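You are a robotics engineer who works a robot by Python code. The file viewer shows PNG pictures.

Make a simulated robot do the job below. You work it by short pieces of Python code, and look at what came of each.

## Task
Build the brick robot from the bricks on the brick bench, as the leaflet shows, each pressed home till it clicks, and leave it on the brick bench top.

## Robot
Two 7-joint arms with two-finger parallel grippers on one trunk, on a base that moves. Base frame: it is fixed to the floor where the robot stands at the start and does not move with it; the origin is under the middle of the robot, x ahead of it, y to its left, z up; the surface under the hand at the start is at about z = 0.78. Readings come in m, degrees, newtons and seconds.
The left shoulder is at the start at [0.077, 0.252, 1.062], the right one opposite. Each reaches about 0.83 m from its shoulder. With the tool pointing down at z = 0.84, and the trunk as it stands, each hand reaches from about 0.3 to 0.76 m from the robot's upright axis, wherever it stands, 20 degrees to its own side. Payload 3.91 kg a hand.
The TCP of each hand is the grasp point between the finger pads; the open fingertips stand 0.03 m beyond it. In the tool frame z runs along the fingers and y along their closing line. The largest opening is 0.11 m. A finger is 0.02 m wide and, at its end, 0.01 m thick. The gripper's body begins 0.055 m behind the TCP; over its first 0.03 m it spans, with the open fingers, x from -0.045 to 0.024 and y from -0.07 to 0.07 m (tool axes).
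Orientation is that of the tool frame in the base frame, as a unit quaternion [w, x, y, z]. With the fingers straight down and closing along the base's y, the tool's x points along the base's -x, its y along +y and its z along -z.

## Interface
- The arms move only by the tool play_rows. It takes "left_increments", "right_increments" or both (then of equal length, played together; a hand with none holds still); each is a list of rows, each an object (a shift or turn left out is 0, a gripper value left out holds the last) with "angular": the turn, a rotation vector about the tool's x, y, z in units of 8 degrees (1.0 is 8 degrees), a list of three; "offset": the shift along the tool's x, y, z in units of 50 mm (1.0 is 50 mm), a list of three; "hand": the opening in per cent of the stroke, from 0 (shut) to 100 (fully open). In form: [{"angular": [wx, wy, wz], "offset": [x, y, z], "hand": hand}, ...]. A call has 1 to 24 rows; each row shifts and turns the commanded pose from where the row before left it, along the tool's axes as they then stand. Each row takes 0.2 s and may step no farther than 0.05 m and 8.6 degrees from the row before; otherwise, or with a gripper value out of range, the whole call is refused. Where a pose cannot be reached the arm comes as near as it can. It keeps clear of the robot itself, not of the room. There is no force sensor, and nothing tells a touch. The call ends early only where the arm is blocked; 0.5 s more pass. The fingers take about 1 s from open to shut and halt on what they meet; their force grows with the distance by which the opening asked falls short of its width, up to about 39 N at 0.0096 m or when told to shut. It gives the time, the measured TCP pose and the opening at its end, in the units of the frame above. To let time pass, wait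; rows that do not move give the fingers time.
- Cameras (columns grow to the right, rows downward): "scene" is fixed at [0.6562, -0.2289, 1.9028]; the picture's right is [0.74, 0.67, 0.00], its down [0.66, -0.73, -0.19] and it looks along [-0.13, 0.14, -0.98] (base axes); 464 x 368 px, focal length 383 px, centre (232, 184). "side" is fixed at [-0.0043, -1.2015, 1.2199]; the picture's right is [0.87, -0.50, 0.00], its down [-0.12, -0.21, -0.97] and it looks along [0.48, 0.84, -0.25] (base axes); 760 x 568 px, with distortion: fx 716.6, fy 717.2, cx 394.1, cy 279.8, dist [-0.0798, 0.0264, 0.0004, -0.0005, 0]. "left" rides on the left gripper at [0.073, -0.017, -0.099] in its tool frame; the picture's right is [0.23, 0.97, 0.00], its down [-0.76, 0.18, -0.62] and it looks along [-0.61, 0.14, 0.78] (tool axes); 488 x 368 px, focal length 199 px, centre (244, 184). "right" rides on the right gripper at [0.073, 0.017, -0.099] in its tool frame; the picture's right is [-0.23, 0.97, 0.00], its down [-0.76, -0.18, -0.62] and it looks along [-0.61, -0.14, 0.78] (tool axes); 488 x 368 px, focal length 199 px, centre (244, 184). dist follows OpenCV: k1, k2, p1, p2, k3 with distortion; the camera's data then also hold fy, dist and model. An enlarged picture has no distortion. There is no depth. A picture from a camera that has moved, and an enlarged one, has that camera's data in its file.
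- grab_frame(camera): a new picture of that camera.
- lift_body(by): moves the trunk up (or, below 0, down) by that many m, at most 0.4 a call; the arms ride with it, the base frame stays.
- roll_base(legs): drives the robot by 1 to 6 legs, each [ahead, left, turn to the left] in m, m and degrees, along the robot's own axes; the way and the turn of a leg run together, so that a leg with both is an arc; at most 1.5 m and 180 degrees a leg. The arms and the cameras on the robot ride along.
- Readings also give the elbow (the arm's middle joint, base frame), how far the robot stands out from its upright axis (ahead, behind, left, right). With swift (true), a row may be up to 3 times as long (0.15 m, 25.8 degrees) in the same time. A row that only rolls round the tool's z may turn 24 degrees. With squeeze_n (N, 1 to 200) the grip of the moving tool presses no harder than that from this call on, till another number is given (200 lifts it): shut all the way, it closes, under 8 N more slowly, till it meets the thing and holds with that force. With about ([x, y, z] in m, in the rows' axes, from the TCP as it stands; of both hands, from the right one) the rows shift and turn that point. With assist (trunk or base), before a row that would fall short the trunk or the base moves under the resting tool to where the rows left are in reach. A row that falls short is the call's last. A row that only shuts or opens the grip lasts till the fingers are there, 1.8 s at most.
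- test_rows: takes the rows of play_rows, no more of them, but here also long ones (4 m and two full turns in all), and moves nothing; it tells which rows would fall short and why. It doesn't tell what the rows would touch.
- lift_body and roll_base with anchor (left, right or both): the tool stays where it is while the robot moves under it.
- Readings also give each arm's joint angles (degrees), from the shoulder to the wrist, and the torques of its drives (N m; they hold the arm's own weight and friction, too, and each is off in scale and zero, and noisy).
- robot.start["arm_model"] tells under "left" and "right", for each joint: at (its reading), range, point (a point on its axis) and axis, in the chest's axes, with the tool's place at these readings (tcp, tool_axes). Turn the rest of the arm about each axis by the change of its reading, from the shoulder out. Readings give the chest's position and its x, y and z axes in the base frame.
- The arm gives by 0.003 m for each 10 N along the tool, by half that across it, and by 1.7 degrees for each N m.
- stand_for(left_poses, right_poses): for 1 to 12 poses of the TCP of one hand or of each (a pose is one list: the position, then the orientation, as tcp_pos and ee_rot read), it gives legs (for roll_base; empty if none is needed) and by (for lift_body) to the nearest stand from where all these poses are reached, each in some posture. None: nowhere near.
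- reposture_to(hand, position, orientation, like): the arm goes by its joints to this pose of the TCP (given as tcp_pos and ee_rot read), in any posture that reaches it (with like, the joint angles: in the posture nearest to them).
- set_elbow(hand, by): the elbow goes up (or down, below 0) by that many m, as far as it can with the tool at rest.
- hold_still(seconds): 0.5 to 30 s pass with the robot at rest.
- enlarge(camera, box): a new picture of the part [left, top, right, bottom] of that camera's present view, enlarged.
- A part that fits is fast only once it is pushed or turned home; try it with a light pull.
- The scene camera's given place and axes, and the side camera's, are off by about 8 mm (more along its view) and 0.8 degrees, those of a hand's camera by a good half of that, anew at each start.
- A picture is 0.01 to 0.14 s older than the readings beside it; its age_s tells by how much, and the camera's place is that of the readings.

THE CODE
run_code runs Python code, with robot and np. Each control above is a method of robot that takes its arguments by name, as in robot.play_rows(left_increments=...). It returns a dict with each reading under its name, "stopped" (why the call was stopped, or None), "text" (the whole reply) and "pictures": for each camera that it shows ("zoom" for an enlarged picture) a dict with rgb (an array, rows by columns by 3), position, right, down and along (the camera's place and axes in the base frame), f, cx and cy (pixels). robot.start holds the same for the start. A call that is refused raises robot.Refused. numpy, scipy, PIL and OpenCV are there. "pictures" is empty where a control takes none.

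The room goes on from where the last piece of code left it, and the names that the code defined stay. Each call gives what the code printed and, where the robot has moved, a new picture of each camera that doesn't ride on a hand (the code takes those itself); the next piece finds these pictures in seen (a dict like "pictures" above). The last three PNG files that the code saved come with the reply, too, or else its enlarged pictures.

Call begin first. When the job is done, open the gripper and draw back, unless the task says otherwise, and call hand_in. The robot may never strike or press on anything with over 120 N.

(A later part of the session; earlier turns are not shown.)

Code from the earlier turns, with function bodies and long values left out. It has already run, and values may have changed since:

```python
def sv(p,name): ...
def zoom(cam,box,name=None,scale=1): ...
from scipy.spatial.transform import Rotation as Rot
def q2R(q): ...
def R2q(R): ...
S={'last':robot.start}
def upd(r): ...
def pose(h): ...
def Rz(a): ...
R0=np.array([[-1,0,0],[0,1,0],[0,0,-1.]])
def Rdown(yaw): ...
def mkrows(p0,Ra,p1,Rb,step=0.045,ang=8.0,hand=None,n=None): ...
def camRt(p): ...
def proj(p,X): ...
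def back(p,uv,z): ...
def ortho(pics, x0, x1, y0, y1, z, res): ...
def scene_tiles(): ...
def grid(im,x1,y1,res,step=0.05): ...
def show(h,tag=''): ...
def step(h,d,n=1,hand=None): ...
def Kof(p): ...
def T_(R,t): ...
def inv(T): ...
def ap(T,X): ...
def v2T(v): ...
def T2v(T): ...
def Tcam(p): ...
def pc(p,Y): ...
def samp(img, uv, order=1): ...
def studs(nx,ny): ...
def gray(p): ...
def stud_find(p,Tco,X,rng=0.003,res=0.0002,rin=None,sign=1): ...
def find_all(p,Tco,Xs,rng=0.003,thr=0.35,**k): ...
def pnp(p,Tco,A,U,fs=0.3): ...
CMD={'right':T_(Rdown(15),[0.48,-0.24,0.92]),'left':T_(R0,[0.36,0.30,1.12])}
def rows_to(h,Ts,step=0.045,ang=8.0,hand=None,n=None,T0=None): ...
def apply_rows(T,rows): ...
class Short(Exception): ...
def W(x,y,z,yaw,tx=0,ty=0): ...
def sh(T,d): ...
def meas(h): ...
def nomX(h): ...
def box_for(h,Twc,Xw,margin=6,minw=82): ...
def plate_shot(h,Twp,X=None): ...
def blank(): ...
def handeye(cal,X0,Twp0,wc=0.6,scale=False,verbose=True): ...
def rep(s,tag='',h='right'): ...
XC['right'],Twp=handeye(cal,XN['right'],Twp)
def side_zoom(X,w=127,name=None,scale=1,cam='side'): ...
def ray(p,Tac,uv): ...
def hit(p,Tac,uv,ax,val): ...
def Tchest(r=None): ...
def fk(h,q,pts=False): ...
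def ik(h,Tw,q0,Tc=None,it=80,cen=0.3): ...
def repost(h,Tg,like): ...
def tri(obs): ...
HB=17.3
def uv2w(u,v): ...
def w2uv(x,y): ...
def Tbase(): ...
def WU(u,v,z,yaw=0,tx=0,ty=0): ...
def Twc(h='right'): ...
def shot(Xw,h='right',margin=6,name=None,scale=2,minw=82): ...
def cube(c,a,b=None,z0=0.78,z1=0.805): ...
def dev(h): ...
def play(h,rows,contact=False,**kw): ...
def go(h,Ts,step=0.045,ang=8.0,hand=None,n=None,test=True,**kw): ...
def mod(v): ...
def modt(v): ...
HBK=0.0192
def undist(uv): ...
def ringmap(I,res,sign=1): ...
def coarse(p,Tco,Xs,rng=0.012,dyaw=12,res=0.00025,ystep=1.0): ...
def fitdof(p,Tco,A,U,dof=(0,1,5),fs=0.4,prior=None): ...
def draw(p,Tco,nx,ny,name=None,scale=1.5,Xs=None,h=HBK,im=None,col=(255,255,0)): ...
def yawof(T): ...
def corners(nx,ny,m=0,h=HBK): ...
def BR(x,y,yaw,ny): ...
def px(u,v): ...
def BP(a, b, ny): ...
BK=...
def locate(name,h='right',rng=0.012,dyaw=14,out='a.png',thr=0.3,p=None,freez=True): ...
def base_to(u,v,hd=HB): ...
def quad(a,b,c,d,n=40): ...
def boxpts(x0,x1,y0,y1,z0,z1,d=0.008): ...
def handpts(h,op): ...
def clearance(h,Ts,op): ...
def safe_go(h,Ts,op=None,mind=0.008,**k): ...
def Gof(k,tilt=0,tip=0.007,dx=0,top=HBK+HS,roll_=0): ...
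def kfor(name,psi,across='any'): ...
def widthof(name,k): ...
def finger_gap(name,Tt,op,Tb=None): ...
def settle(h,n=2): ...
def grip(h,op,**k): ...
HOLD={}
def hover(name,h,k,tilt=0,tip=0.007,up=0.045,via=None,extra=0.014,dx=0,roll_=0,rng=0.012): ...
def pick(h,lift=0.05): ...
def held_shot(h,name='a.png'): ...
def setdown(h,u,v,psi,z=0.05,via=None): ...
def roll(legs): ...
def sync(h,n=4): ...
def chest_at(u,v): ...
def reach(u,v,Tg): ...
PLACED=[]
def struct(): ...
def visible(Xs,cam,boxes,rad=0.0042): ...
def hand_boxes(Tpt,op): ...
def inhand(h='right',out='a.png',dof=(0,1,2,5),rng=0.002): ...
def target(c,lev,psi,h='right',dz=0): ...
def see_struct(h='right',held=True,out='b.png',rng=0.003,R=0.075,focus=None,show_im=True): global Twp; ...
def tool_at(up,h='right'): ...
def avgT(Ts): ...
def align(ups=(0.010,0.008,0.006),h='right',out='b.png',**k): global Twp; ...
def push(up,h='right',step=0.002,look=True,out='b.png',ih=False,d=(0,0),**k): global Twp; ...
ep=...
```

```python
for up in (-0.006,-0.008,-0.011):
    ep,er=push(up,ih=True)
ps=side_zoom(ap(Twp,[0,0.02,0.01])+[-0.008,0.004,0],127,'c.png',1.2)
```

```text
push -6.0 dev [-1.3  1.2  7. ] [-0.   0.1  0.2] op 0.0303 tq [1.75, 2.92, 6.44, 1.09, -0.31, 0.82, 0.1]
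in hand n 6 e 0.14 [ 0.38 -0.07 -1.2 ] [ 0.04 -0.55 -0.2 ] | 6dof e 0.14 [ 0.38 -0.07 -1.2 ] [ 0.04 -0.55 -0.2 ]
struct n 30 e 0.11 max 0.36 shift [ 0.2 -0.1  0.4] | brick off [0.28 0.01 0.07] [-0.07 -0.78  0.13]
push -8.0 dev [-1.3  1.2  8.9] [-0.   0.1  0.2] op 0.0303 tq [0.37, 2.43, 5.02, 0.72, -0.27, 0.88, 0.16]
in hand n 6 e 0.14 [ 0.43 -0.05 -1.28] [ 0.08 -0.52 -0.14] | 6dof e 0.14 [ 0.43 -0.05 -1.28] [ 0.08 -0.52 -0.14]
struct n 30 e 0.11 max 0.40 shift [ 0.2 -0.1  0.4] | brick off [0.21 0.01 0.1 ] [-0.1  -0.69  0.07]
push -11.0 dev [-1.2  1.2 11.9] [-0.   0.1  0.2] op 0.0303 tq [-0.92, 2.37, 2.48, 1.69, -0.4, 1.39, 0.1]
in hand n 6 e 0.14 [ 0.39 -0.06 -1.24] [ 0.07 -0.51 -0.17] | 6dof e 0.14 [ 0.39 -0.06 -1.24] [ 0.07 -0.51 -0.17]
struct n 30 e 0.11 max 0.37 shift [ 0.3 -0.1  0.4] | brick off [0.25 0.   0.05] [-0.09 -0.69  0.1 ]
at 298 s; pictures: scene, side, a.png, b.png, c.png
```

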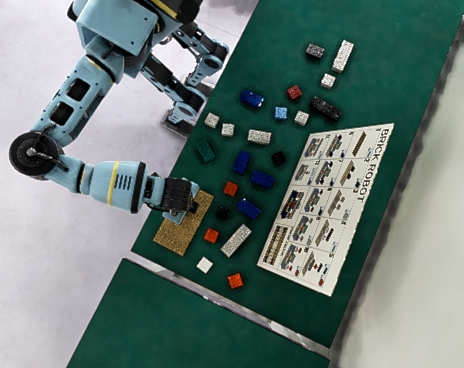

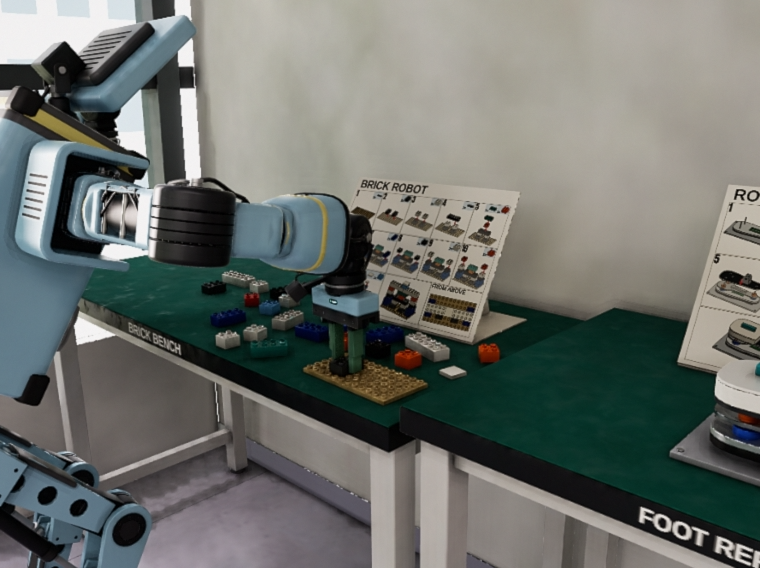

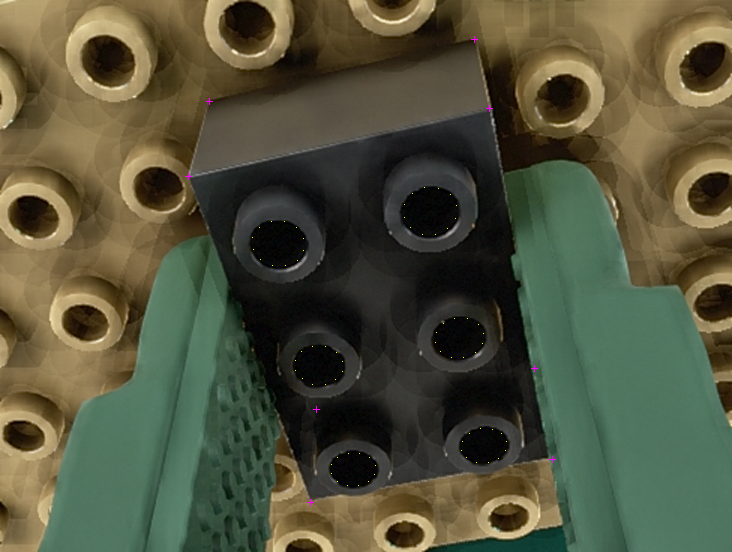

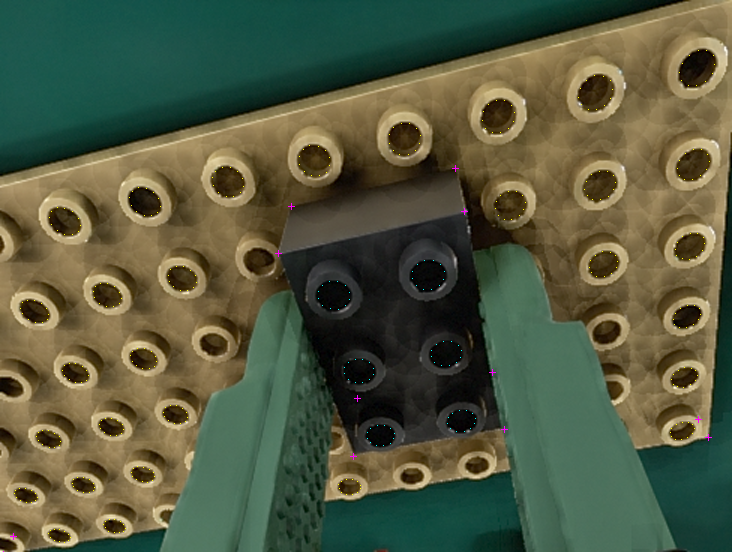

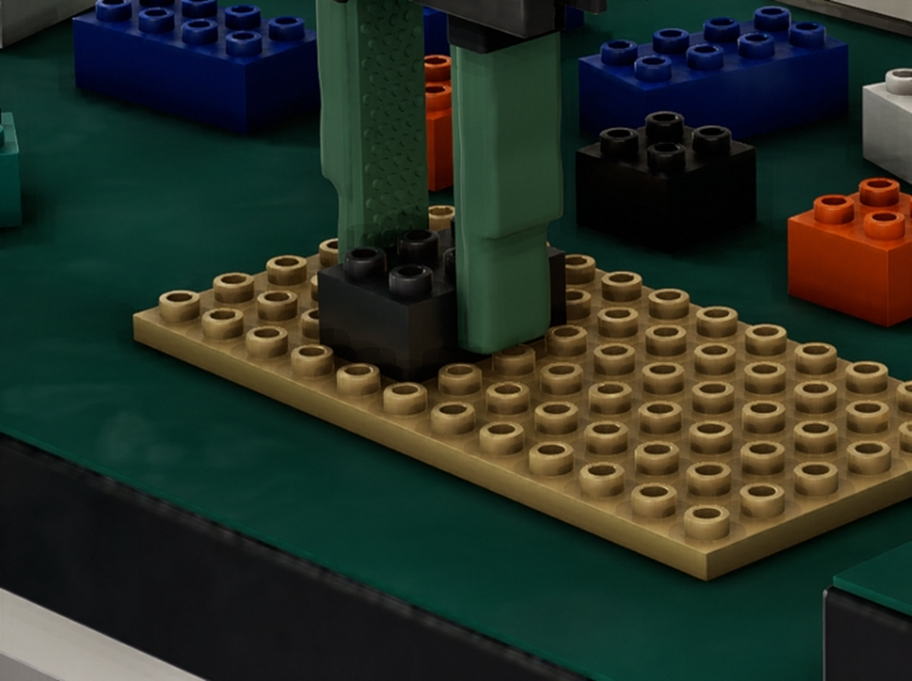

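```python
def release(h='right',up=0.045,extra=0.008):
    global Twp
    H=HOLD[h]; go(h,sh(H['Tseat'],[0,0,-0.0005]),step=0.004,contact=True,test=False); settle(h,1)
    grip(h,widthof(H['name'],H['k'])+extra); go(h,sh(CMD[h],[0,0,0.02]),step=0.01,test=False); go(h,sh(CMD[h],[0,0,up-0.02]),step=0.03,test=False); settle(h)
    Twp=H['Twp'].copy()
    PLACED.append(dict(name=H['name'],c=H['c'],lev=H['lev'],ex=H['ex'],ey=H['ey']))
def check(names=None,h='right',out='b.png',R=0.075,zoomed=True):
    see_struct(h,held=False,out=out,R=R); p,Tco,A,U,e=S['sp']
    for b in PLACED:
        if names is not None and b['name'] not in names: continue
        c=np.array([b['c'][0],b['c'][1],b['lev']*HBK]); Xs=studs(b['ex'],b['ey'])
        m=(np.abs(A[:,2]-c[2])<1e-4)&(np.abs(A[:,0]-c[0])<b['ex']*.008)&(np.abs(A[:,1]-c[1])<b['ey']*.008)
        if m.sum()<2: print(b['name'],'not seen'); continue
        T0,e0=fitdof(p,Tco,A[~m],U[~m],range(6),0.2,prior=[.003,.003,.003,.01,.01,.01])
        Tb=T0@T_(np.eye(3),c); T1,e1=fitdof(p,Tb,A[m]-c,U[m],(2,)); T3,e3=fitdof(p,Tb,A[m]-c,U[m],(0,1,2,5))
        print(b['name'],'n',m.sum(),'z only %.2f (e %.2f)'%((inv(Tb)@T1)[2,3]*1e3,np.sqrt((e1**2).mean())),'xyz',((inv(Tb)@T3)[:3,3]*1e3).round(2),'yaw %.2f'%yawof(inv(Tb)@T3))
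release(); grip('right',0.09); check(['foot1'])
ps=side_zoom(ap(Twp,[0,0.02,0.01])+[-0.008,0.004,0],127,'c.png',1.2)
```

```text
struct n 42 e 0.12 max 0.51 shift [ 0.1  0.6 -0.2]
foot1 n 6 z only -0.01 (e 0.12) xyz [-0.13  0.05  0.26] yaw -0.03
at 302 s; pictures: scene, side, b.png, c.png
```

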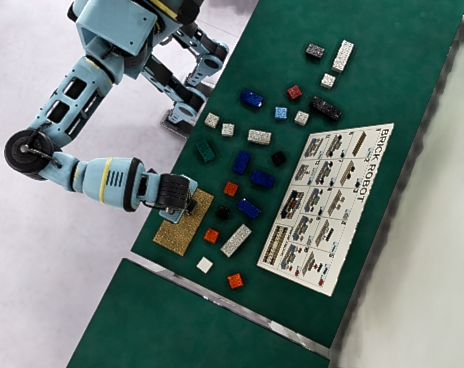

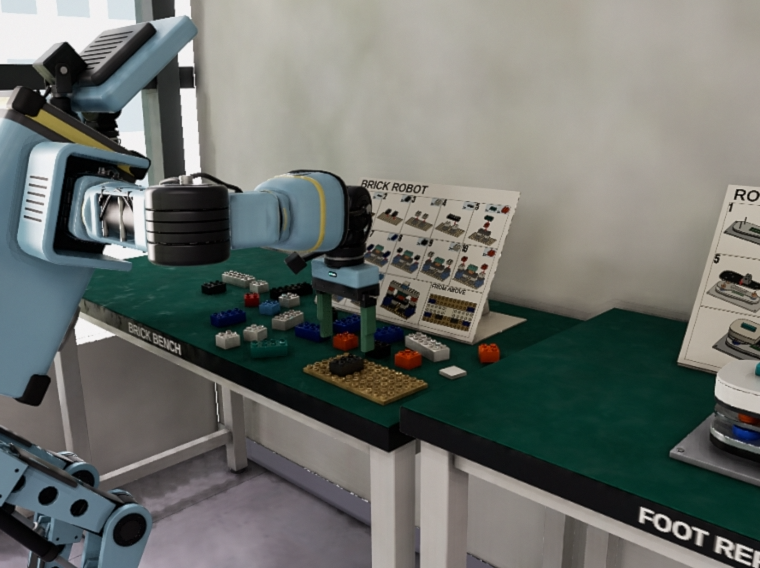

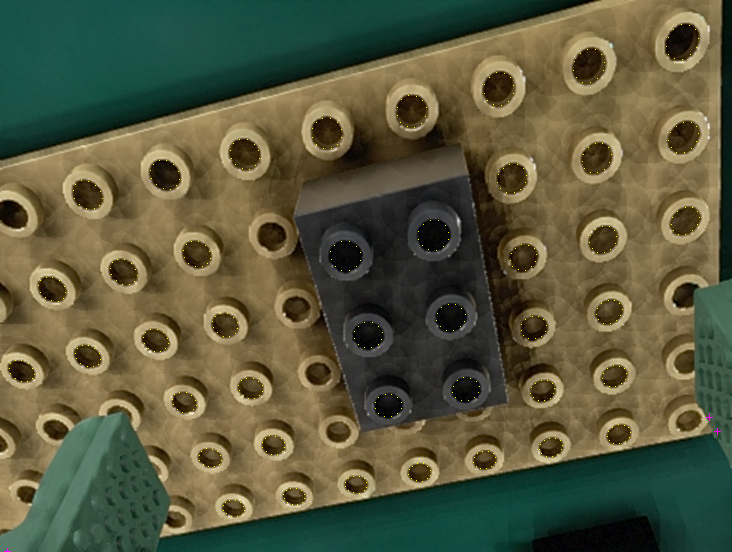

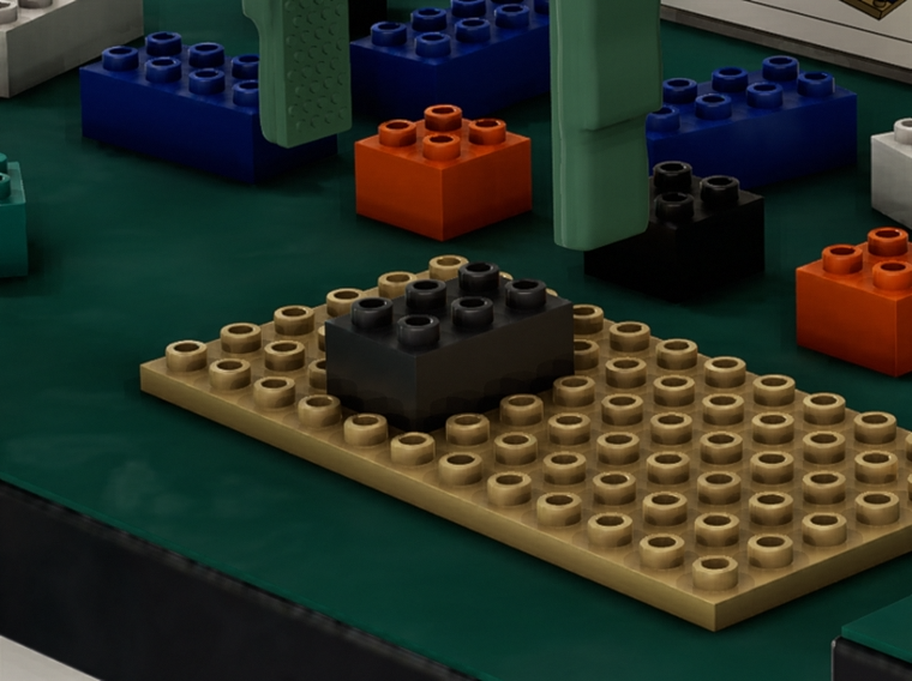

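```python
def topz(): return 0.7904+max([b['lev'] for b in PLACED]+[1])*HBK
def travel(T1,h='right',zc=None,op=None):
    zc=zc or topz()+0.03+0.008+0.025
    T0=CMD[h]; z=max(zc,min(T0[2,3],T1[2,3])); way=[]
    a=T0.copy(); a[2,3]=max(z,T0[2,3]); b=T1.copy(); b[2,3]=max(z,T1[2,3])
    if a[2,3]>T0[2,3]+1e-4: way.append(a)
    y0=yawof(T0@T_(R0,[0,0,0]))-HB; y1=yawof(T1@T_(R0,[0,0,0]))-HB
    if abs(y1-y0)>150:
        m=T_(Rdown(HB+(y0+y1)/2),(a[:3,3]+b[:3,3])/2); way.append(m)
    way.append(b)
    return way
def fetch(name,psi,across='any',tip=0.008,extra=0.012,dx=0,rng=0.012,h='right',via=None,dyaw=14):
    k,ps_=kfor(name,psi,across); G=Gof(k,0,tip,dx); op=widthof(name,k)+extra; Tg=BK[name]['T']@G
    fg=finger_gap(name,Tg,op); print(name,'k',k,'psi %.0f'%ps_,'finger gap',fg)
    if fg[0]<0.004: raise Short('gap')
    Th=sh(Tg,[0,0,0.04]); way=(via or [])+travel(Th,h)[(len(via or [])>0)*-1:]
    safe_go(h,way+[Th],op=min(op+0.025,0.11)); settle(h)
    locate(name,h,rng=rng,dyaw=dyaw,out=None); HOLD[h]=dict(name=name,G=G,op=op,k=k)
    fg=finger_gap(name,BK[name]['T']@G,op)
    if fg[0]<0.003: print(fg); raise Short('gap')
    pick(h,0.05)
    if abs(S['last'][h+'_opening']-(widthof(name,k)-0.0008))>0.0015: raise Short('grip')
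    inhand(h,rng=0.003)
def bring(c,lev,psi,h='right',up=0.03,R=0.075):
    target(c,lev,psi,h); T1=tool_at(up,h)
    safe_go(h,travel(T1,h)+[T1]); settle(h); see_struct(h,rng=0.006,R=R,out=None)
def touch(h='right',R=0.075,ups=(0.010,0.008,0.0065)):
    align(ups,h,R=R); return push(0.002,h,R=R)
def press(h='right',depth=-0.011,R=0.075):
    ep,er=push(-0.004,h,R=R,out=None)
    if ep[2]>3.4 and np.hypot(*ep[:2])>0.6: print('NOT ENTERING'); push(0.008,h,look=False); raise Short('jam')
    ep,er=push(depth,h,ih=True,R=R)
    return ep,er
fetch('foot2',0,'width'); bring((-8,-32),1,0); touch();
```

```text
foot2 k 3 psi 0 finger gap (np.float64(0.0558), 'w4')
foot2 coarse 0.98 n 6 sc 0.79 e 0.09 pos [434.2801 405.9663 802.8334] yaw 107.43 moved [ 0.8006 -1.3671 -0.3666]
closed on 0.0303 dev (array([-1.3801,  1.1337,  0.7666]), array([ 0.0174, -0.1132, -0.0706]))
lifted 0.0303
in hand n 6 e 0.42 [-0.4   0.04 -0.69] [ 0.   -0.   -0.13] | 6dof e 0.35 [-0.67 -0.02 -0.29] [-0.13 -0.53 -0.19]
target footprint x,y studs 3 2
struct n 25 e 0.13 max 0.45 shift [-1.3  0.  -0.4] | brick off [ 1.19  0.16 30.58] [-0.35 -0.01 -0.12]
struct n 24 e 0.14 max 0.47 shift [ 0.  -0.6 -0. ] | brick off [-0.06  0.6  10.02] [ 0.08  0.22 -0.12]
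struct n 23 e 0.12 max 0.38 shift [-0.2  0.2 -0.2] | brick off [ 0.4  -0.28  7.97] [ 0.29 -0.21  0.37]
struct n 24 e 0.13 max 0.36 shift [ 0.7  0.6 -0.6] | brick off [-0.52 -0.66  6.9 ] [ 0.32 -0.2   0.39]
push 2.0 dev [-0.9  0.5  2.9] [ 0.  -0.5  0.2] op 0.0303 tq [3.72, 3.7, 10.71, 1.46, 0.07, 0.18, 0.06]
struct n 24 e 0.14 max 0.41 shift [-0.  -0.2  1.3] | brick off [-0.    0.17  3.6 ] [-0.19 -0.49 -0.03]
at 321 s; pictures: scene, side, a.png, b.png
```

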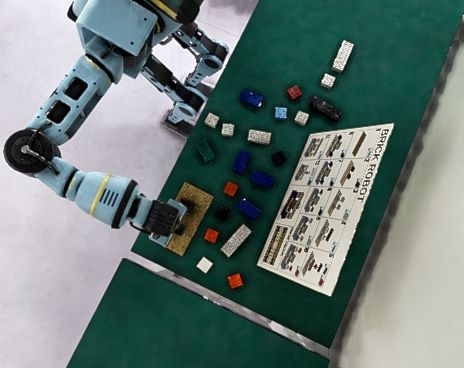

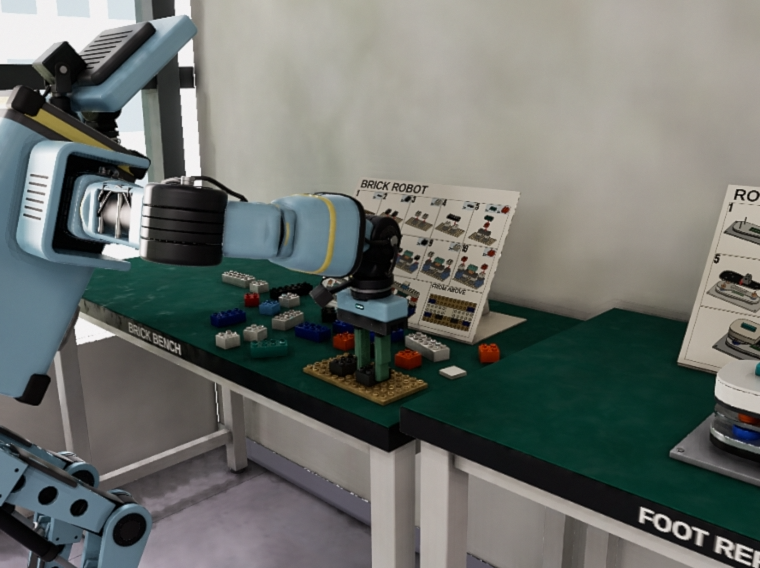

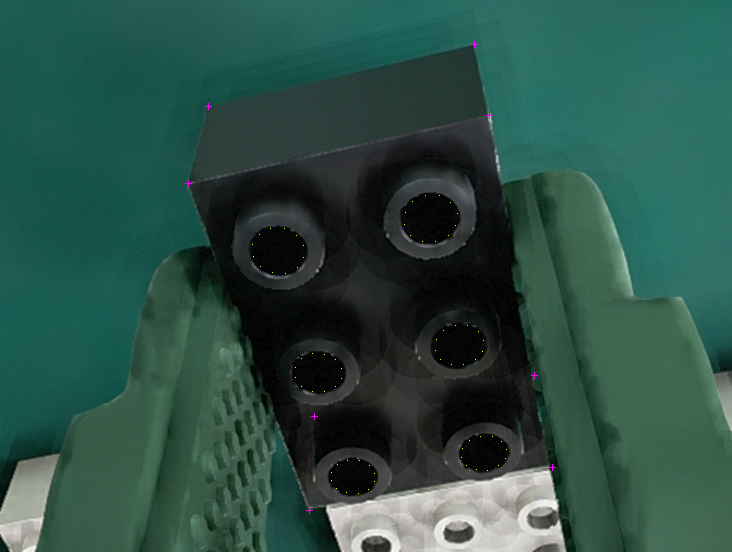

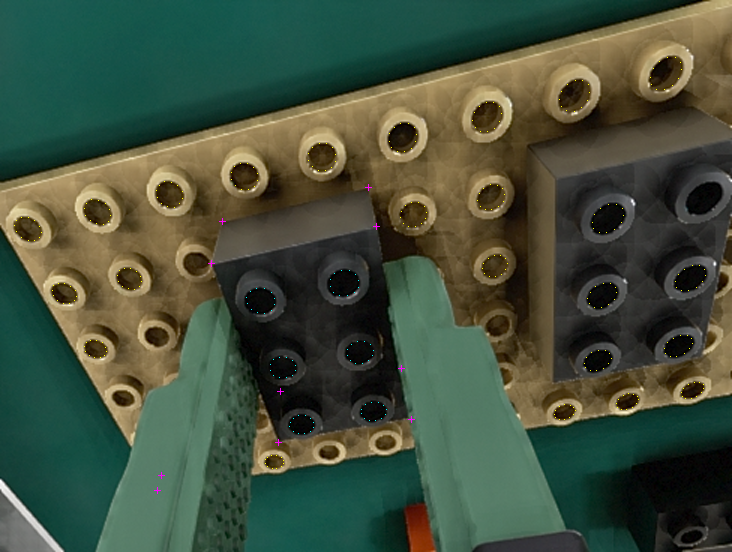

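```python
ep,er=press(); assert ep[2]<0.5
release(); grip('right',0.09); check(['foot2'],out='c.png')
for n in ['w3','w4','hip']:
    for psi in (0,90):
        k,ps_=kfor(n,psi); print(n,round(ps_),finger_gap(n,BK[n]['T']@Gof(k,0,.008),widthof(n,k)+0.012))
fetch('w4',0); bring((0,32),2,0); touch();
```

```text
push -4.0 dev [-0.3  0.2  7.8] [-0.2 -0.   0.1] op 0.0303 tq [0.99, 2.88, 5.58, 1.78, 0.21, 0.69, 0.05]
struct n 24 e 0.15 max 0.45 shift [ 0.  -0.2  1.1] | brick off [-0.03  0.16  2.78] [-0.22 -0.08 -0.04]
push -11.0 dev [ 0.3  0.7 11.8] [-0.2 -0.   0.1] op 0.0303 tq [-1.3, 2.19, 1.93, 1.99, 0.23, 1.08, -0.04]
in hand n 6 e 0.16 [-0.59 -0.08 -0.32] [-0.28 -0.33 -0.32] | 6dof e 0.16 [-0.59 -0.08 -0.32] [-0.28 -0.33 -0.32]
struct n 26 e 0.16 max 0.46 shift [ 0.  -0.2  0.6] | brick off [ 0.3   0.14 -0.1 ] [ 0.08 -0.45  0.15]
struct n 40 e 0.14 max 0.42 shift [0.2 0.4 0.1]
foot2 n 6 z only 0.04 (e 0.29) xyz [ 0.11  0.1  -0.14] yaw -0.01
w3 0 (np.float64(0.0089), 'hip')
w3 90 (np.float64(0.0138), 'lb')
w4 0 (np.float64(0.0143), 's2')
w4 90 (np.float64(0.037), 's2')
hip -10 (np.float64(0.0204), 'w3')
hip 80 (np.float64(0.0191), 'red')
w4 k 3 psi 0 finger gap (np.float64(0.0143), 's2')
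w4 coarse 0.98 n 4 sc 0.80 e 0.04 pos [529.1066 357.7477 801.5843] yaw 107.77 moved [ 1.7169 -0.2817 -1.6157]
closed on 0.0305 dev (array([-0.2066,  0.7523,  0.0157]), array([-0.3928,  0.2866, -0.0501]))
lifted 0.0305
in hand n 4 e 0.58 [-0.09 -0.07 -1.72] [-0.   -0.    0.01] | 6dof e 0.26 [-0.52 -0.16 -1.12] [ 0.   -1.48 -0.06]
target footprint x,y studs 2 2
struct n 39 e 0.18 max 0.73 shift [-0.  -0.9  0.3] | brick off [-0.11  0.87 29.71] [0.08 0.07 0.33]
struct n 31 e 0.18 max 0.81 shift [-0.2 -0.1 -0.4] | brick off [ 0.38  0.12 10.44] [ 0.06  0.1  -0.17]
struct n 30 e 0.17 max 0.70 shift [0.2 0.3 0.2] | brick off [-0.07 -0.28  7.87] [ 0.07  0.14 -0.17]
struct n 30 e 0.17 max 0.63 shift [ 0.2  0.2 -0.3] | brick off [-0.04 -0.24  6.81] [ 0.06  0.13 -0.17]
push 2.0 dev [-0.3  0.3  2.9] [-0.1  0.4 -0.1] op 0.0305 tq [5.77, 4.3, 11.88, 1.64, 0.15, 0.03, 0.06]
struct n 29 e 0.18 max 0.55 shift [-0.1 -0.   1.7] | brick off [ 0.21 -0.01  3.19] [ 0.05  0.07 -0.14]
at 346 s; pictures: scene, side, c.png, a.png, b.png
```

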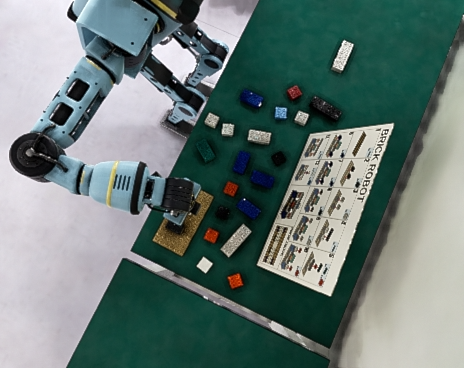

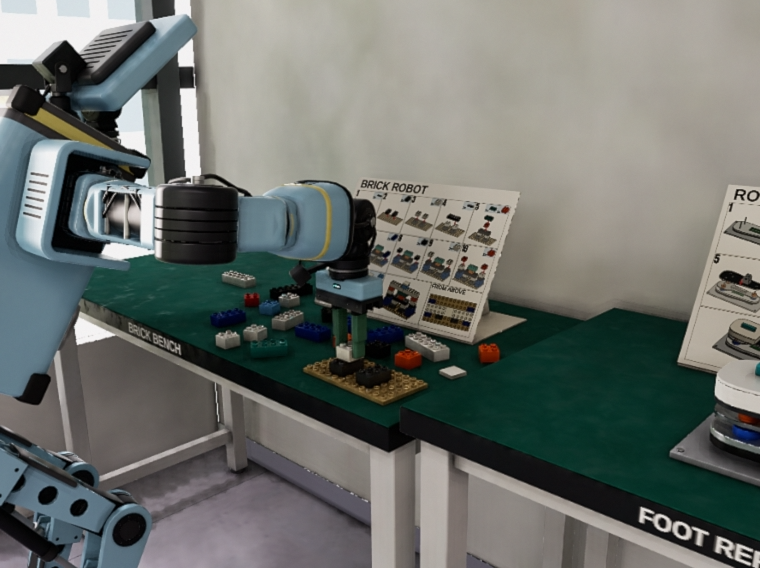

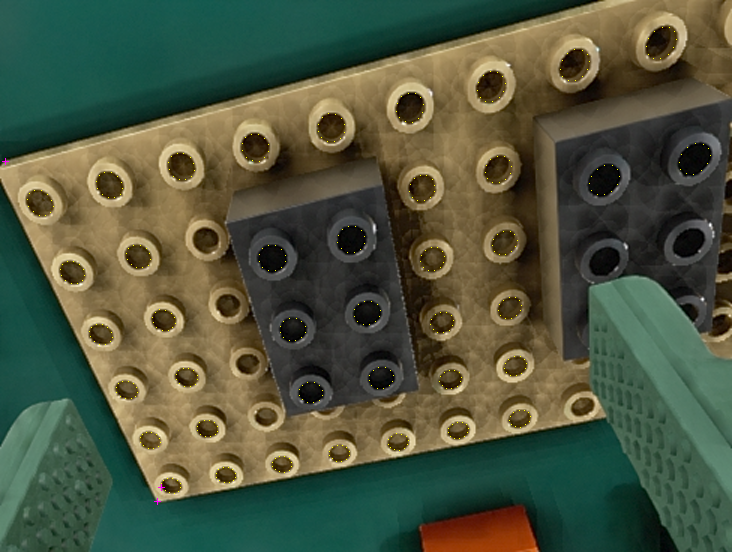

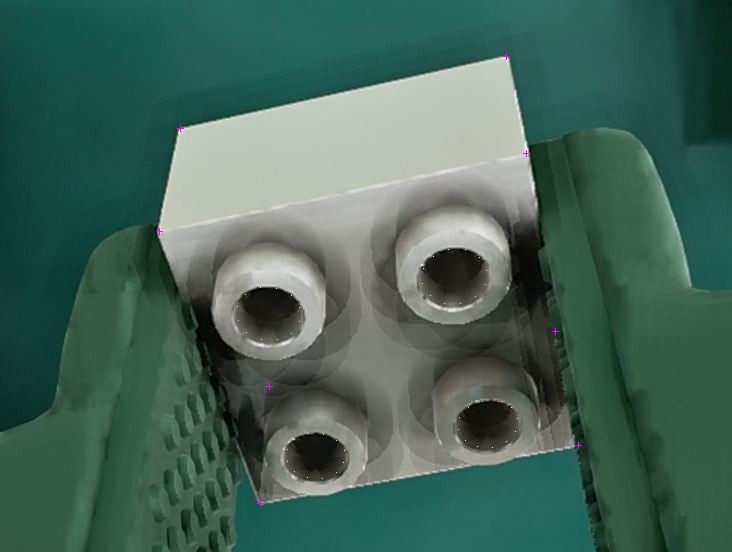

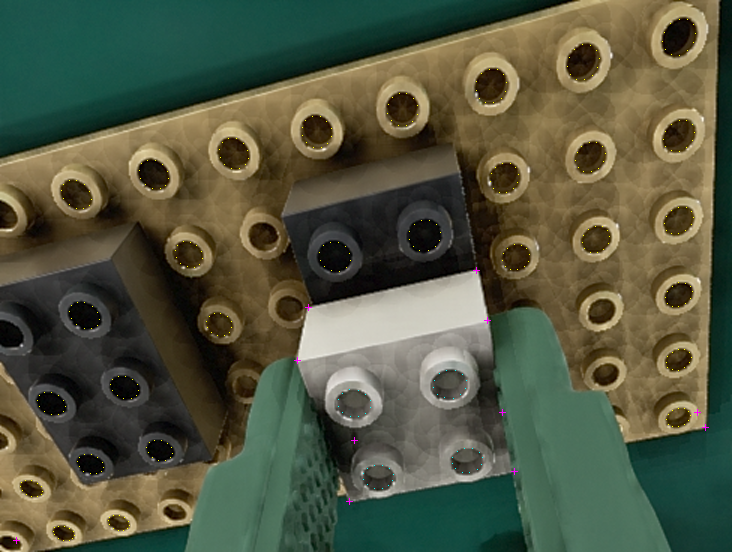

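```python
def finish(depth=-0.011,R=0.075,out='c.png'):
    ep,er=press(depth=depth,R=R)
    if not(ep[2]<0.6 and np.hypot(*ep[:2])<0.8): raise Short('not seated')
    nm=HOLD['right']['name']; release(); grip('right',min(0.11,widthof(nm,HOLD['right']['k'])+0.05)); check([nm],out=out,R=R)
def okay(r,tol=0.7):
    ep,er=r
    if not(np.hypot(*ep[:2])<tol and ep[2]<4.8 and abs(er[2])<1.0): raise Short('misaligned')
finish()
fetch('w3',90); bring((0,-32),2,0); okay(touch()); finish()
ps=side_zoom(ap(Twp,[0,0.0,0.03])+[-0.008,0.004,0],140,'a.png',1.0)
```

```text
push -4.0 dev [-0.6  0.8  5.5] [ 0.   0.  -0.1] op 0.0305 tq [3.35, 3.46, 8.79, 1.83, 0.17, 0.3, 0.08]
struct n 29 e 0.17 max 0.61 shift [-0.1  0.   0.9] | brick off [0.22 0.02 0.6 ] [-0.1  -0.11 -0.17]
push -11.0 dev [ 0.6  1.1 10.5] [ 0.  -0.1 -0.1] op 0.0305 tq [-0.83, 2.42, 2.26, 2.07, 0.18, 0.78, 0.11]
in hand n 4 e 0.22 [-0.38 -0.22 -1.28] [-0.42 -1.42 -0.42] | 6dof e 0.22 [-0.38 -0.22 -1.28] [-0.42 -1.42 -0.43]
struct n 28 e 0.19 max 0.78 shift [-0.1 -0.  -0.3] | brick off [ 1.07  0.04 -0.7 ] [ 0.31 -1.61  0.27]
Traceback (most recent call last):
  File "code54", line 9, in <module>
    finish()
    ~~~~~~^^
  File "code54", line 4, in finish
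    if not(ep[2]<0.6 and np.hypot(*ep[:2])<0.8): raise Short('not seated')
                                                 ^^^^^^^^^^^^^^^^^^^^^^^^^
Short: not seated
at 349 s; pictures: scene, side, a.png, b.png
```

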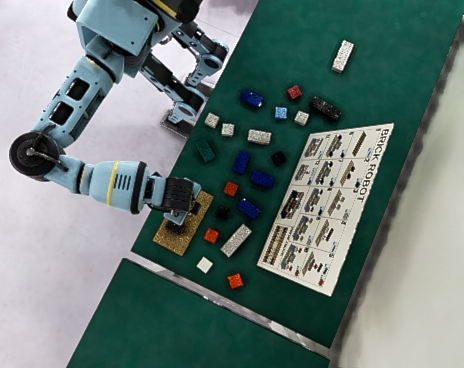

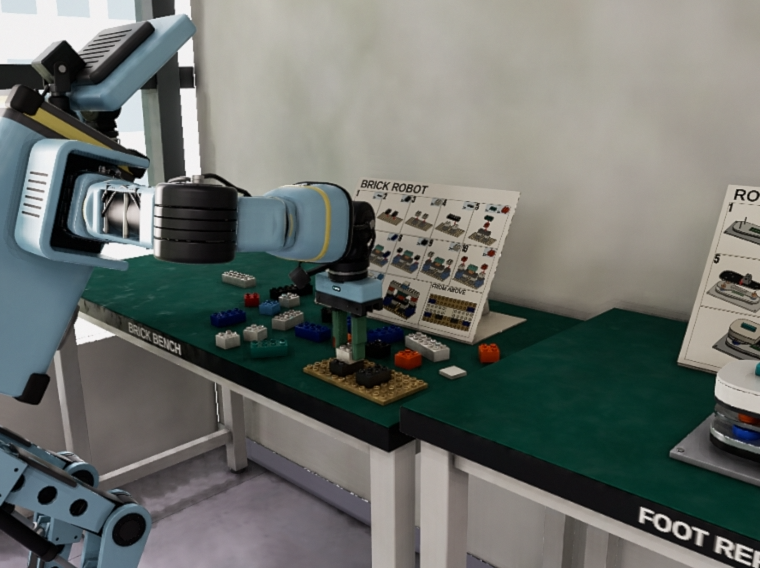

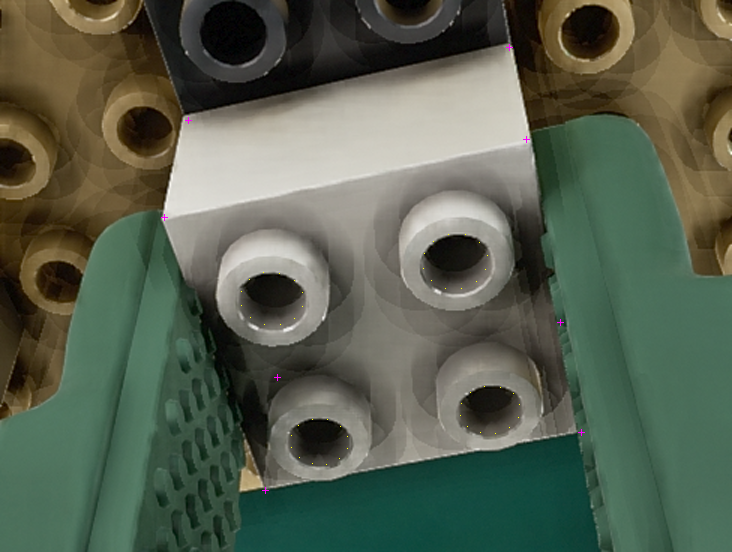

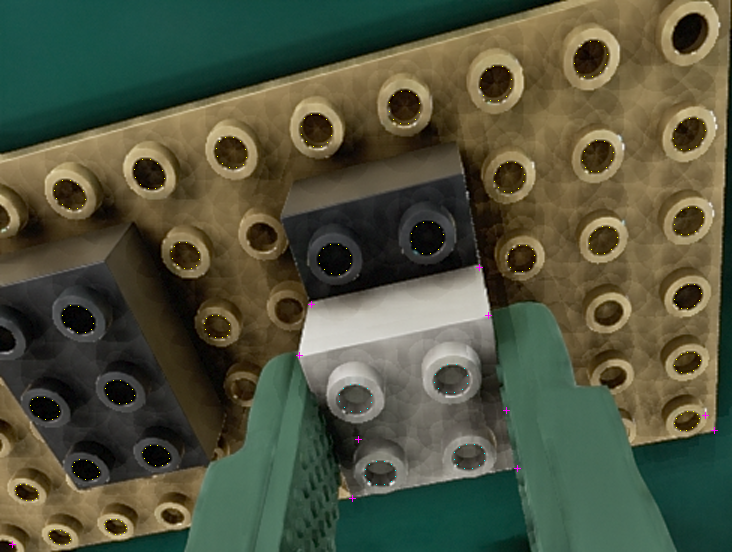

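```python
def push(up,h='right',step=0.002,look=True,out='b.png',ih=False,d=(0,0),**k):
    global Twp
    H=HOLD[h]; go(h,sh(H['Tseat'],H['Twp'][:3,:3]@np.array([d[0],d[1],up])),step=step,contact=True,test=False); settle(h,2)
    print('push %.1f'%(up*1e3),'dev',*[x.round(1) for x in dev(h)],'op',S['last'][h+'_opening'])
    if ih: inhand(h)
    if look:
        Twp=sh(H['Twp'],[0,0,-max(0,dev(h)[0][2])*1e-3])
        return see_struct(h,out=out,**k)
H=HOLD['right']; D=inv(H['Gm']); D[:3,:3]=inv(H['G'])[:3,:3]; H['Gm']=inv(D)
ep,er=push(-0.011,ih=True); assert ep[2]<0.6
release(); grip('right',0.09); check(['w4'],out='c.png')
fetch('w3',90); bring((0,-32),2,0); okay(touch()); finish()
ps=side_zoom(ap(Twp,[0,0.0,0.03])+[-0.008,0.004,0],140,'a.png',1.0)
```

```text
push -11.0 dev [ 0.6  1.1 10.5] [ 0.  -0.1 -0.1] op 0.0305
in hand n 4 e 0.56 [-0.02 -0.15 -1.77] [ 0.    0.   -0.27] | 6dof e 0.21 [-0.39 -0.22 -1.26] [-0.42 -1.44 -0.42]
struct n 28 e 0.21 max 0.85 shift [-0.1 -0.  -0.3] | brick off [ 0.14 -0.06 -0.2 ] [-0.09 -0.19  0.12]
struct n 44 e 0.18 max 0.80 shift [ 0.7 -0.  -0.8]
w4 n 4 z only 0.04 (e 0.08) xyz [-0.01  0.02  0.08] yaw -0.03
w3 k 0 psi 90 finger gap (np.float64(0.0138), 'lb')
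clearance leaflet/wall/forearm (np.float64(0.028), np.float64(0.273), np.float64(0.11))
w3 coarse 1.01 n 4 sc 0.82 e 0.08 pos [545.7454 210.8113 802.4293] yaw 108.83 moved [ 3.9454 -8.4387 -0.7707]
closed on 0.0306 dev (array([-2.3454,  1.4887,  1.2707]), array([-0.1334, -0.1864,  0.1343]))
lifted 0.0306
in hand n 4 e 0.53 [-0.32 -0.03 -0.63] [ 0.   -0.   -0.12] | 6dof e 0.07 [-0.74 -0.11 -0.05] [-0.11 -1.55 -0.2 ]
target footprint x,y studs 2 2
struct n 30 e 0.19 max 0.68 shift [-0.8  0.9 -0.2] | brick off [ 0.66 -0.76 30.36] [-0.22 -0.32  0.25]
struct n 26 e 0.17 max 0.58 shift [ 0.1 -0.2  0.1] | brick off [-0.01  0.1   9.76] [ 0.26 -0.06  0.24]
struct n 26 e 0.16 max 0.59 shift [-0.1  0.1  0.5] | brick off [0.04 0.08 7.75] [-0.48  0.19 -0.27]
struct n 26 e 0.18 max 0.55 shift [-0.2 -0.3  0.3] | brick off [0.12 0.35 6.21] [-0.04  0.05 -0.23]
push 2.0 dev [0.9 1.4 2.8] [-0.3 -0.   0. ] op 0.0306
struct n 25 e 0.18 max 0.52 shift [-0.  -0.1  1.3] | brick off [-0.09  0.12  3.58] [-0.08 -0.03 -0.22]
push -4.0 dev [0.8 0.7 5.4] [-0.4 -0.1  0. ] op 0.0306
struct n 25 e 0.19 max 0.47 shift [-0.1 -0.1  1.2] | brick off [-0.04  0.14  0.29] [-0.13 -0.08 -0.21]
push -11.0 dev [ 0.8  0.7 12.3] [-0.4 -0.1  0. ] op 0.0306
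in hand n 4 e 0.63 [-0.39 -0.12 -0.27] [ 0.    0.   -0.28] | 6dof e 0.29 [-0.79 -0.2   0.27] [-0.47 -1.54 -0.45]
struct n 25 e 0.20 max 0.49 shift [-0.1 -0.1  1.1] | brick off [ 0.03  0.05 -0.08] [-0.14 -0.11 -0.05]
struct n 41 e 0.16 max 0.52 shift [-0.1  0.3 -0.2]
w3 n 4 z only 0.13 (e 0.25) xyz [0.04 0.09 0.08] yaw -0.23
at 379 s; pictures: scene, side, b.png, c.png, a.png
```

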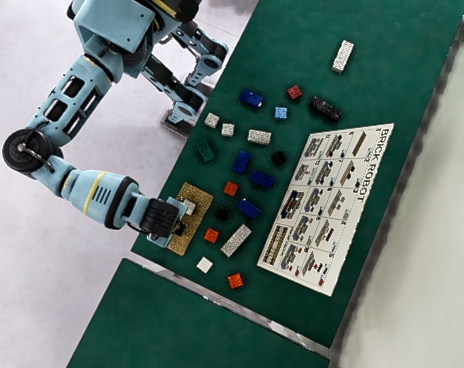

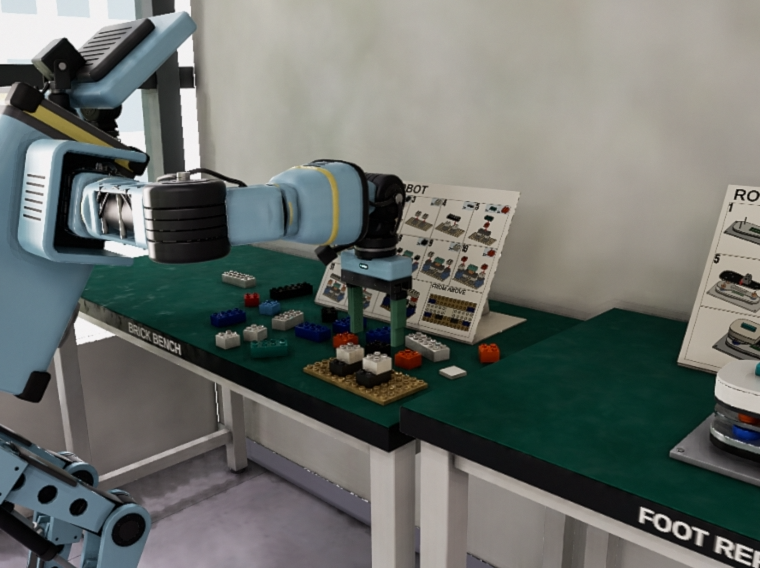

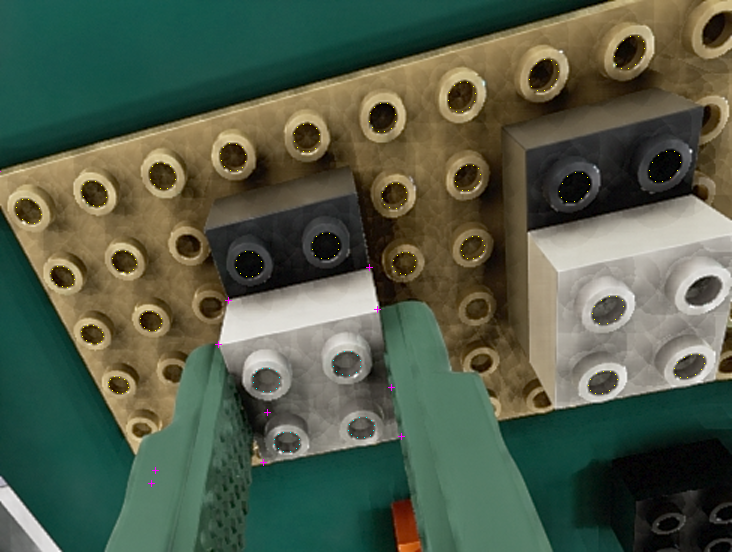

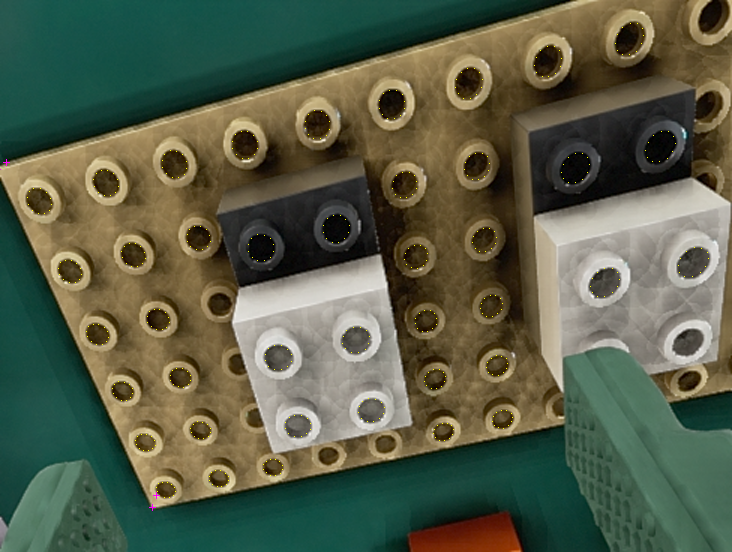

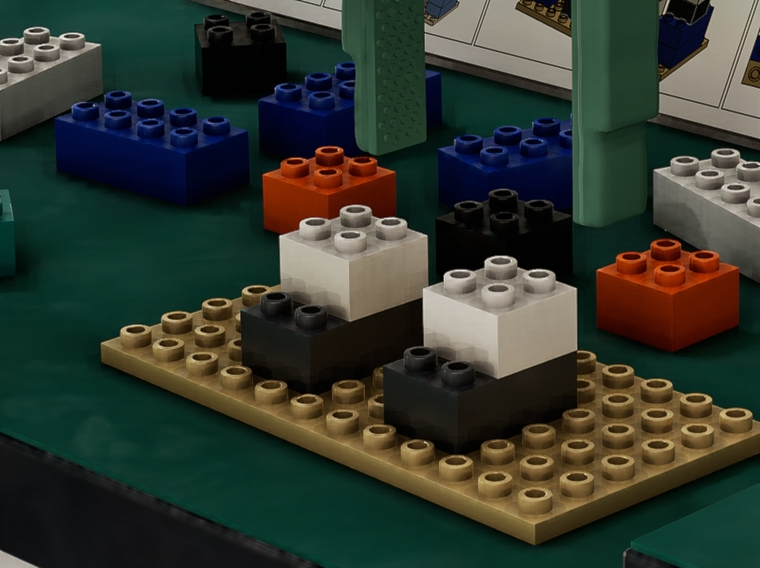

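```python
for n in ['hip','lb','red','b4','s2'][1:4]: BK[n]['T'][:3,3]+=[0.003,-0.007,0]
fetch('hip',-10,'width'); bring((0,0),3,-90,R=0.1); okay(touch(R=0.1))
```

```text
hip k 3 psi -10 finger gap (np.float64(0.0741), 'red')
clearance leaflet/wall/forearm (np.float64(0.033), np.float64(0.221), np.float64(0.087))
hip coarse 0.86 n 12 sc 0.61 e 0.19 pos [580.4986 282.6048 801.9997] yaw 98.40 moved [ 4.6486 -0.0452 -1.2003]
closed on 0.0301 dev (array([-2.3986,  0.8952, -0.3997]), array([ 0.1311, -0.2202,  0.437 ]))
lifted 0.0301
in hand n 12 e 0.25 [-0.3  -0.03 -1.24] [-0.  -0.  -0.1] | 6dof e 0.24 [-0.21 -0.   -1.4 ] [ 0.11  0.17 -0.08]
target footprint x,y studs 2 6
struct n 22 e 0.14 max 0.59 shift [-0.7 -0.7 -0.1] | brick off [ 0.77  0.34 30.08] [0.32 0.11 0.45]
struct n 20 e 0.13 max 0.45 shift [0.6 0.6 0.3] | brick off [-0.7  -0.52  9.69] [-0.11 -0.1  -0.05]
struct n 20 e 0.14 max 0.50 shift [-0.8 -0.1 -0.3] | brick off [0.79 0.24 8.32] [-0.19 -0.04 -0.04]
struct n 20 e 0.14 max 0.51 shift [0.1 0.4 0.2] | brick off [-0.15 -0.23  6.29] [-0.23 -0.02 -0.05]
push 2.0 dev [0.5 0.  4. ] [-0.1 -0.1  0.3] op 0.0301
struct n 19 e 0.17 max 0.45 shift [-0.   0.   2.3] | brick off [ 0.06 -0.09  3.71] [ 0.08  0.08 -0.01]
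at 396 s; pictures: scene, side, a.png, b.png
```

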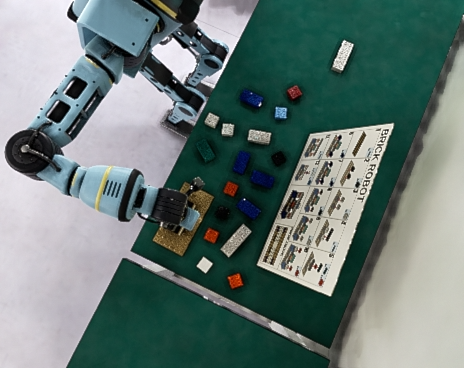

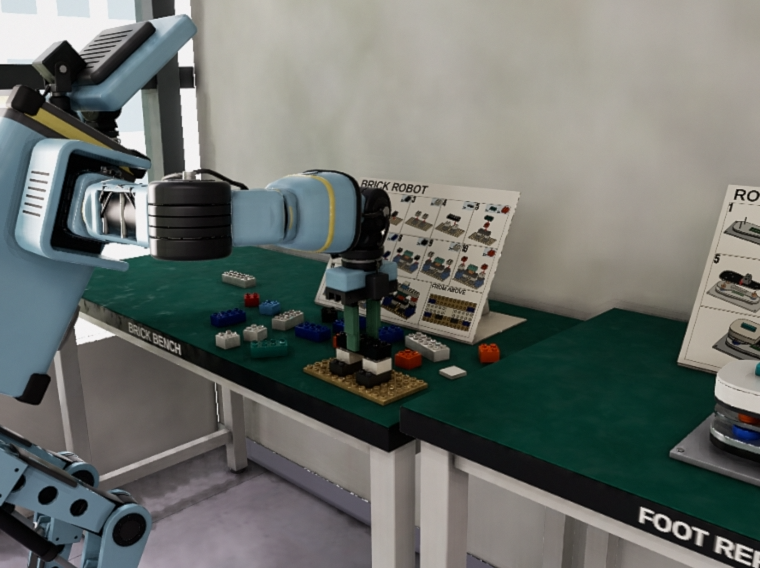

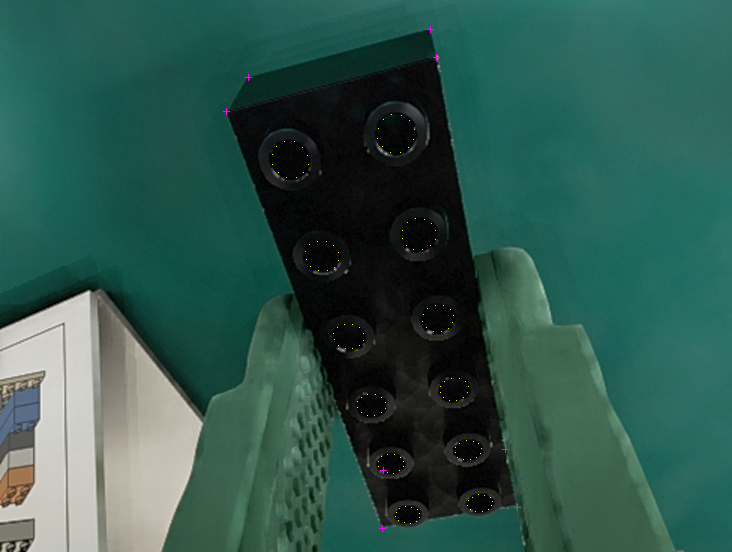

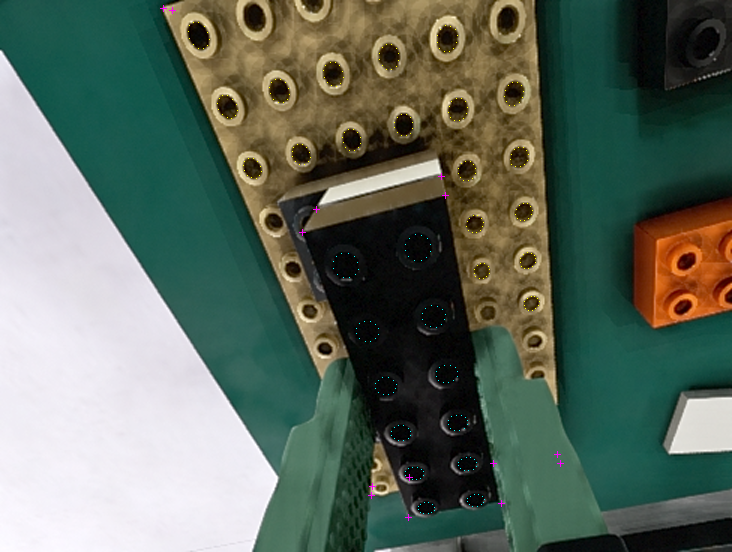

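```python
def check(names=None,h='right',out='b.png',R=0.075,focus=None):
    see_struct(h,held=False,out=out,R=R,focus=focus); p,Tco,A,U,e=S['sp']
    for b in PLACED:
        if names is not None and b['name'] not in names: continue
        c=np.array([b['c'][0],b['c'][1],b['lev']*HBK])
        m=(np.abs(A[:,2]-c[2])<1e-4)&(np.abs(A[:,0]-c[0])<b['ex']*.008)&(np.abs(A[:,1]-c[1])<b['ey']*.008)
        if m.sum()<2: continue
        T0,e0=fitdof(p,Tco,A[~m],U[~m],range(6),0.2,prior=[.003,.003,.003,.01,.01,.01])
        Tb=T0@T_(np.eye(3),c); T1,e1=fitdof(p,Tb,A[m]-c,U[m],(2,)); T3,e3=fitdof(p,Tb,A[m]-c,U[m],(0,1,2,5))
        s='%s n %d z only %.2f (e %.2f) xyz %s yaw %.2f'%(b['name'],m.sum(),(inv(Tb)@T1)[2,3]*1e3,np.sqrt((e1**2).mean()),((inv(Tb)@T3)[:3,3]*1e3).round(2),yawof(inv(Tb)@T3))
        if m.sum()>4:
            T4,e4=fitdof(p,Tb,A[m]-c,U[m],(2,3,4)); s+=' corner z %s'%(ap(inv(Tb)@T4,corners(b['ex'],b['ey'])[::2])[:,2]*1e3).round(2)
        print(s)
finish(-0.013,R=0.1)
ps=side_zoom(ap(Twp,[0,0.0,0.03])+[-0.008,0.004,0],140,'a.png',1.0)
```

```text
push -4.0 dev [2.  1.3 8.7] [-0.2 -0.3  0.3] op 0.0301
struct n 20 e 0.13 max 0.37 shift [-0.2  0.2  1.6] | brick off [ 0.1  -0.11  3.11] [-0.02 -0.07 -0.02]
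push -13.0 dev [ 0.2  0.3 14.1] [-0.1 -0.4  0.3] op 0.0302
in hand n 12 e 0.23 [-0.3  -0.17 -1.22] [-0.   -0.   -0.04] | 6dof e 0.22 [-0.34 -0.18 -1.15] [ 0.3  -0.07 -0.04]
struct n 20 e 0.14 max 0.39 shift [-0.2  0.1  1.1] | brick off [-0.15 -0.16 -0.05] [ 0.13 -0.3  -0.1 ]
struct n 42 e 0.16 max 0.49 shift [-0.1  0.3  0.4]
hip n 6 z only 0.37 (e 0.30) xyz [-0.18 -0.17 -0.07] yaw -0.10 corner z [0.19 0.71 0.   0.52]
at 404 s; pictures: scene, side, b.png, c.png, a.png
```

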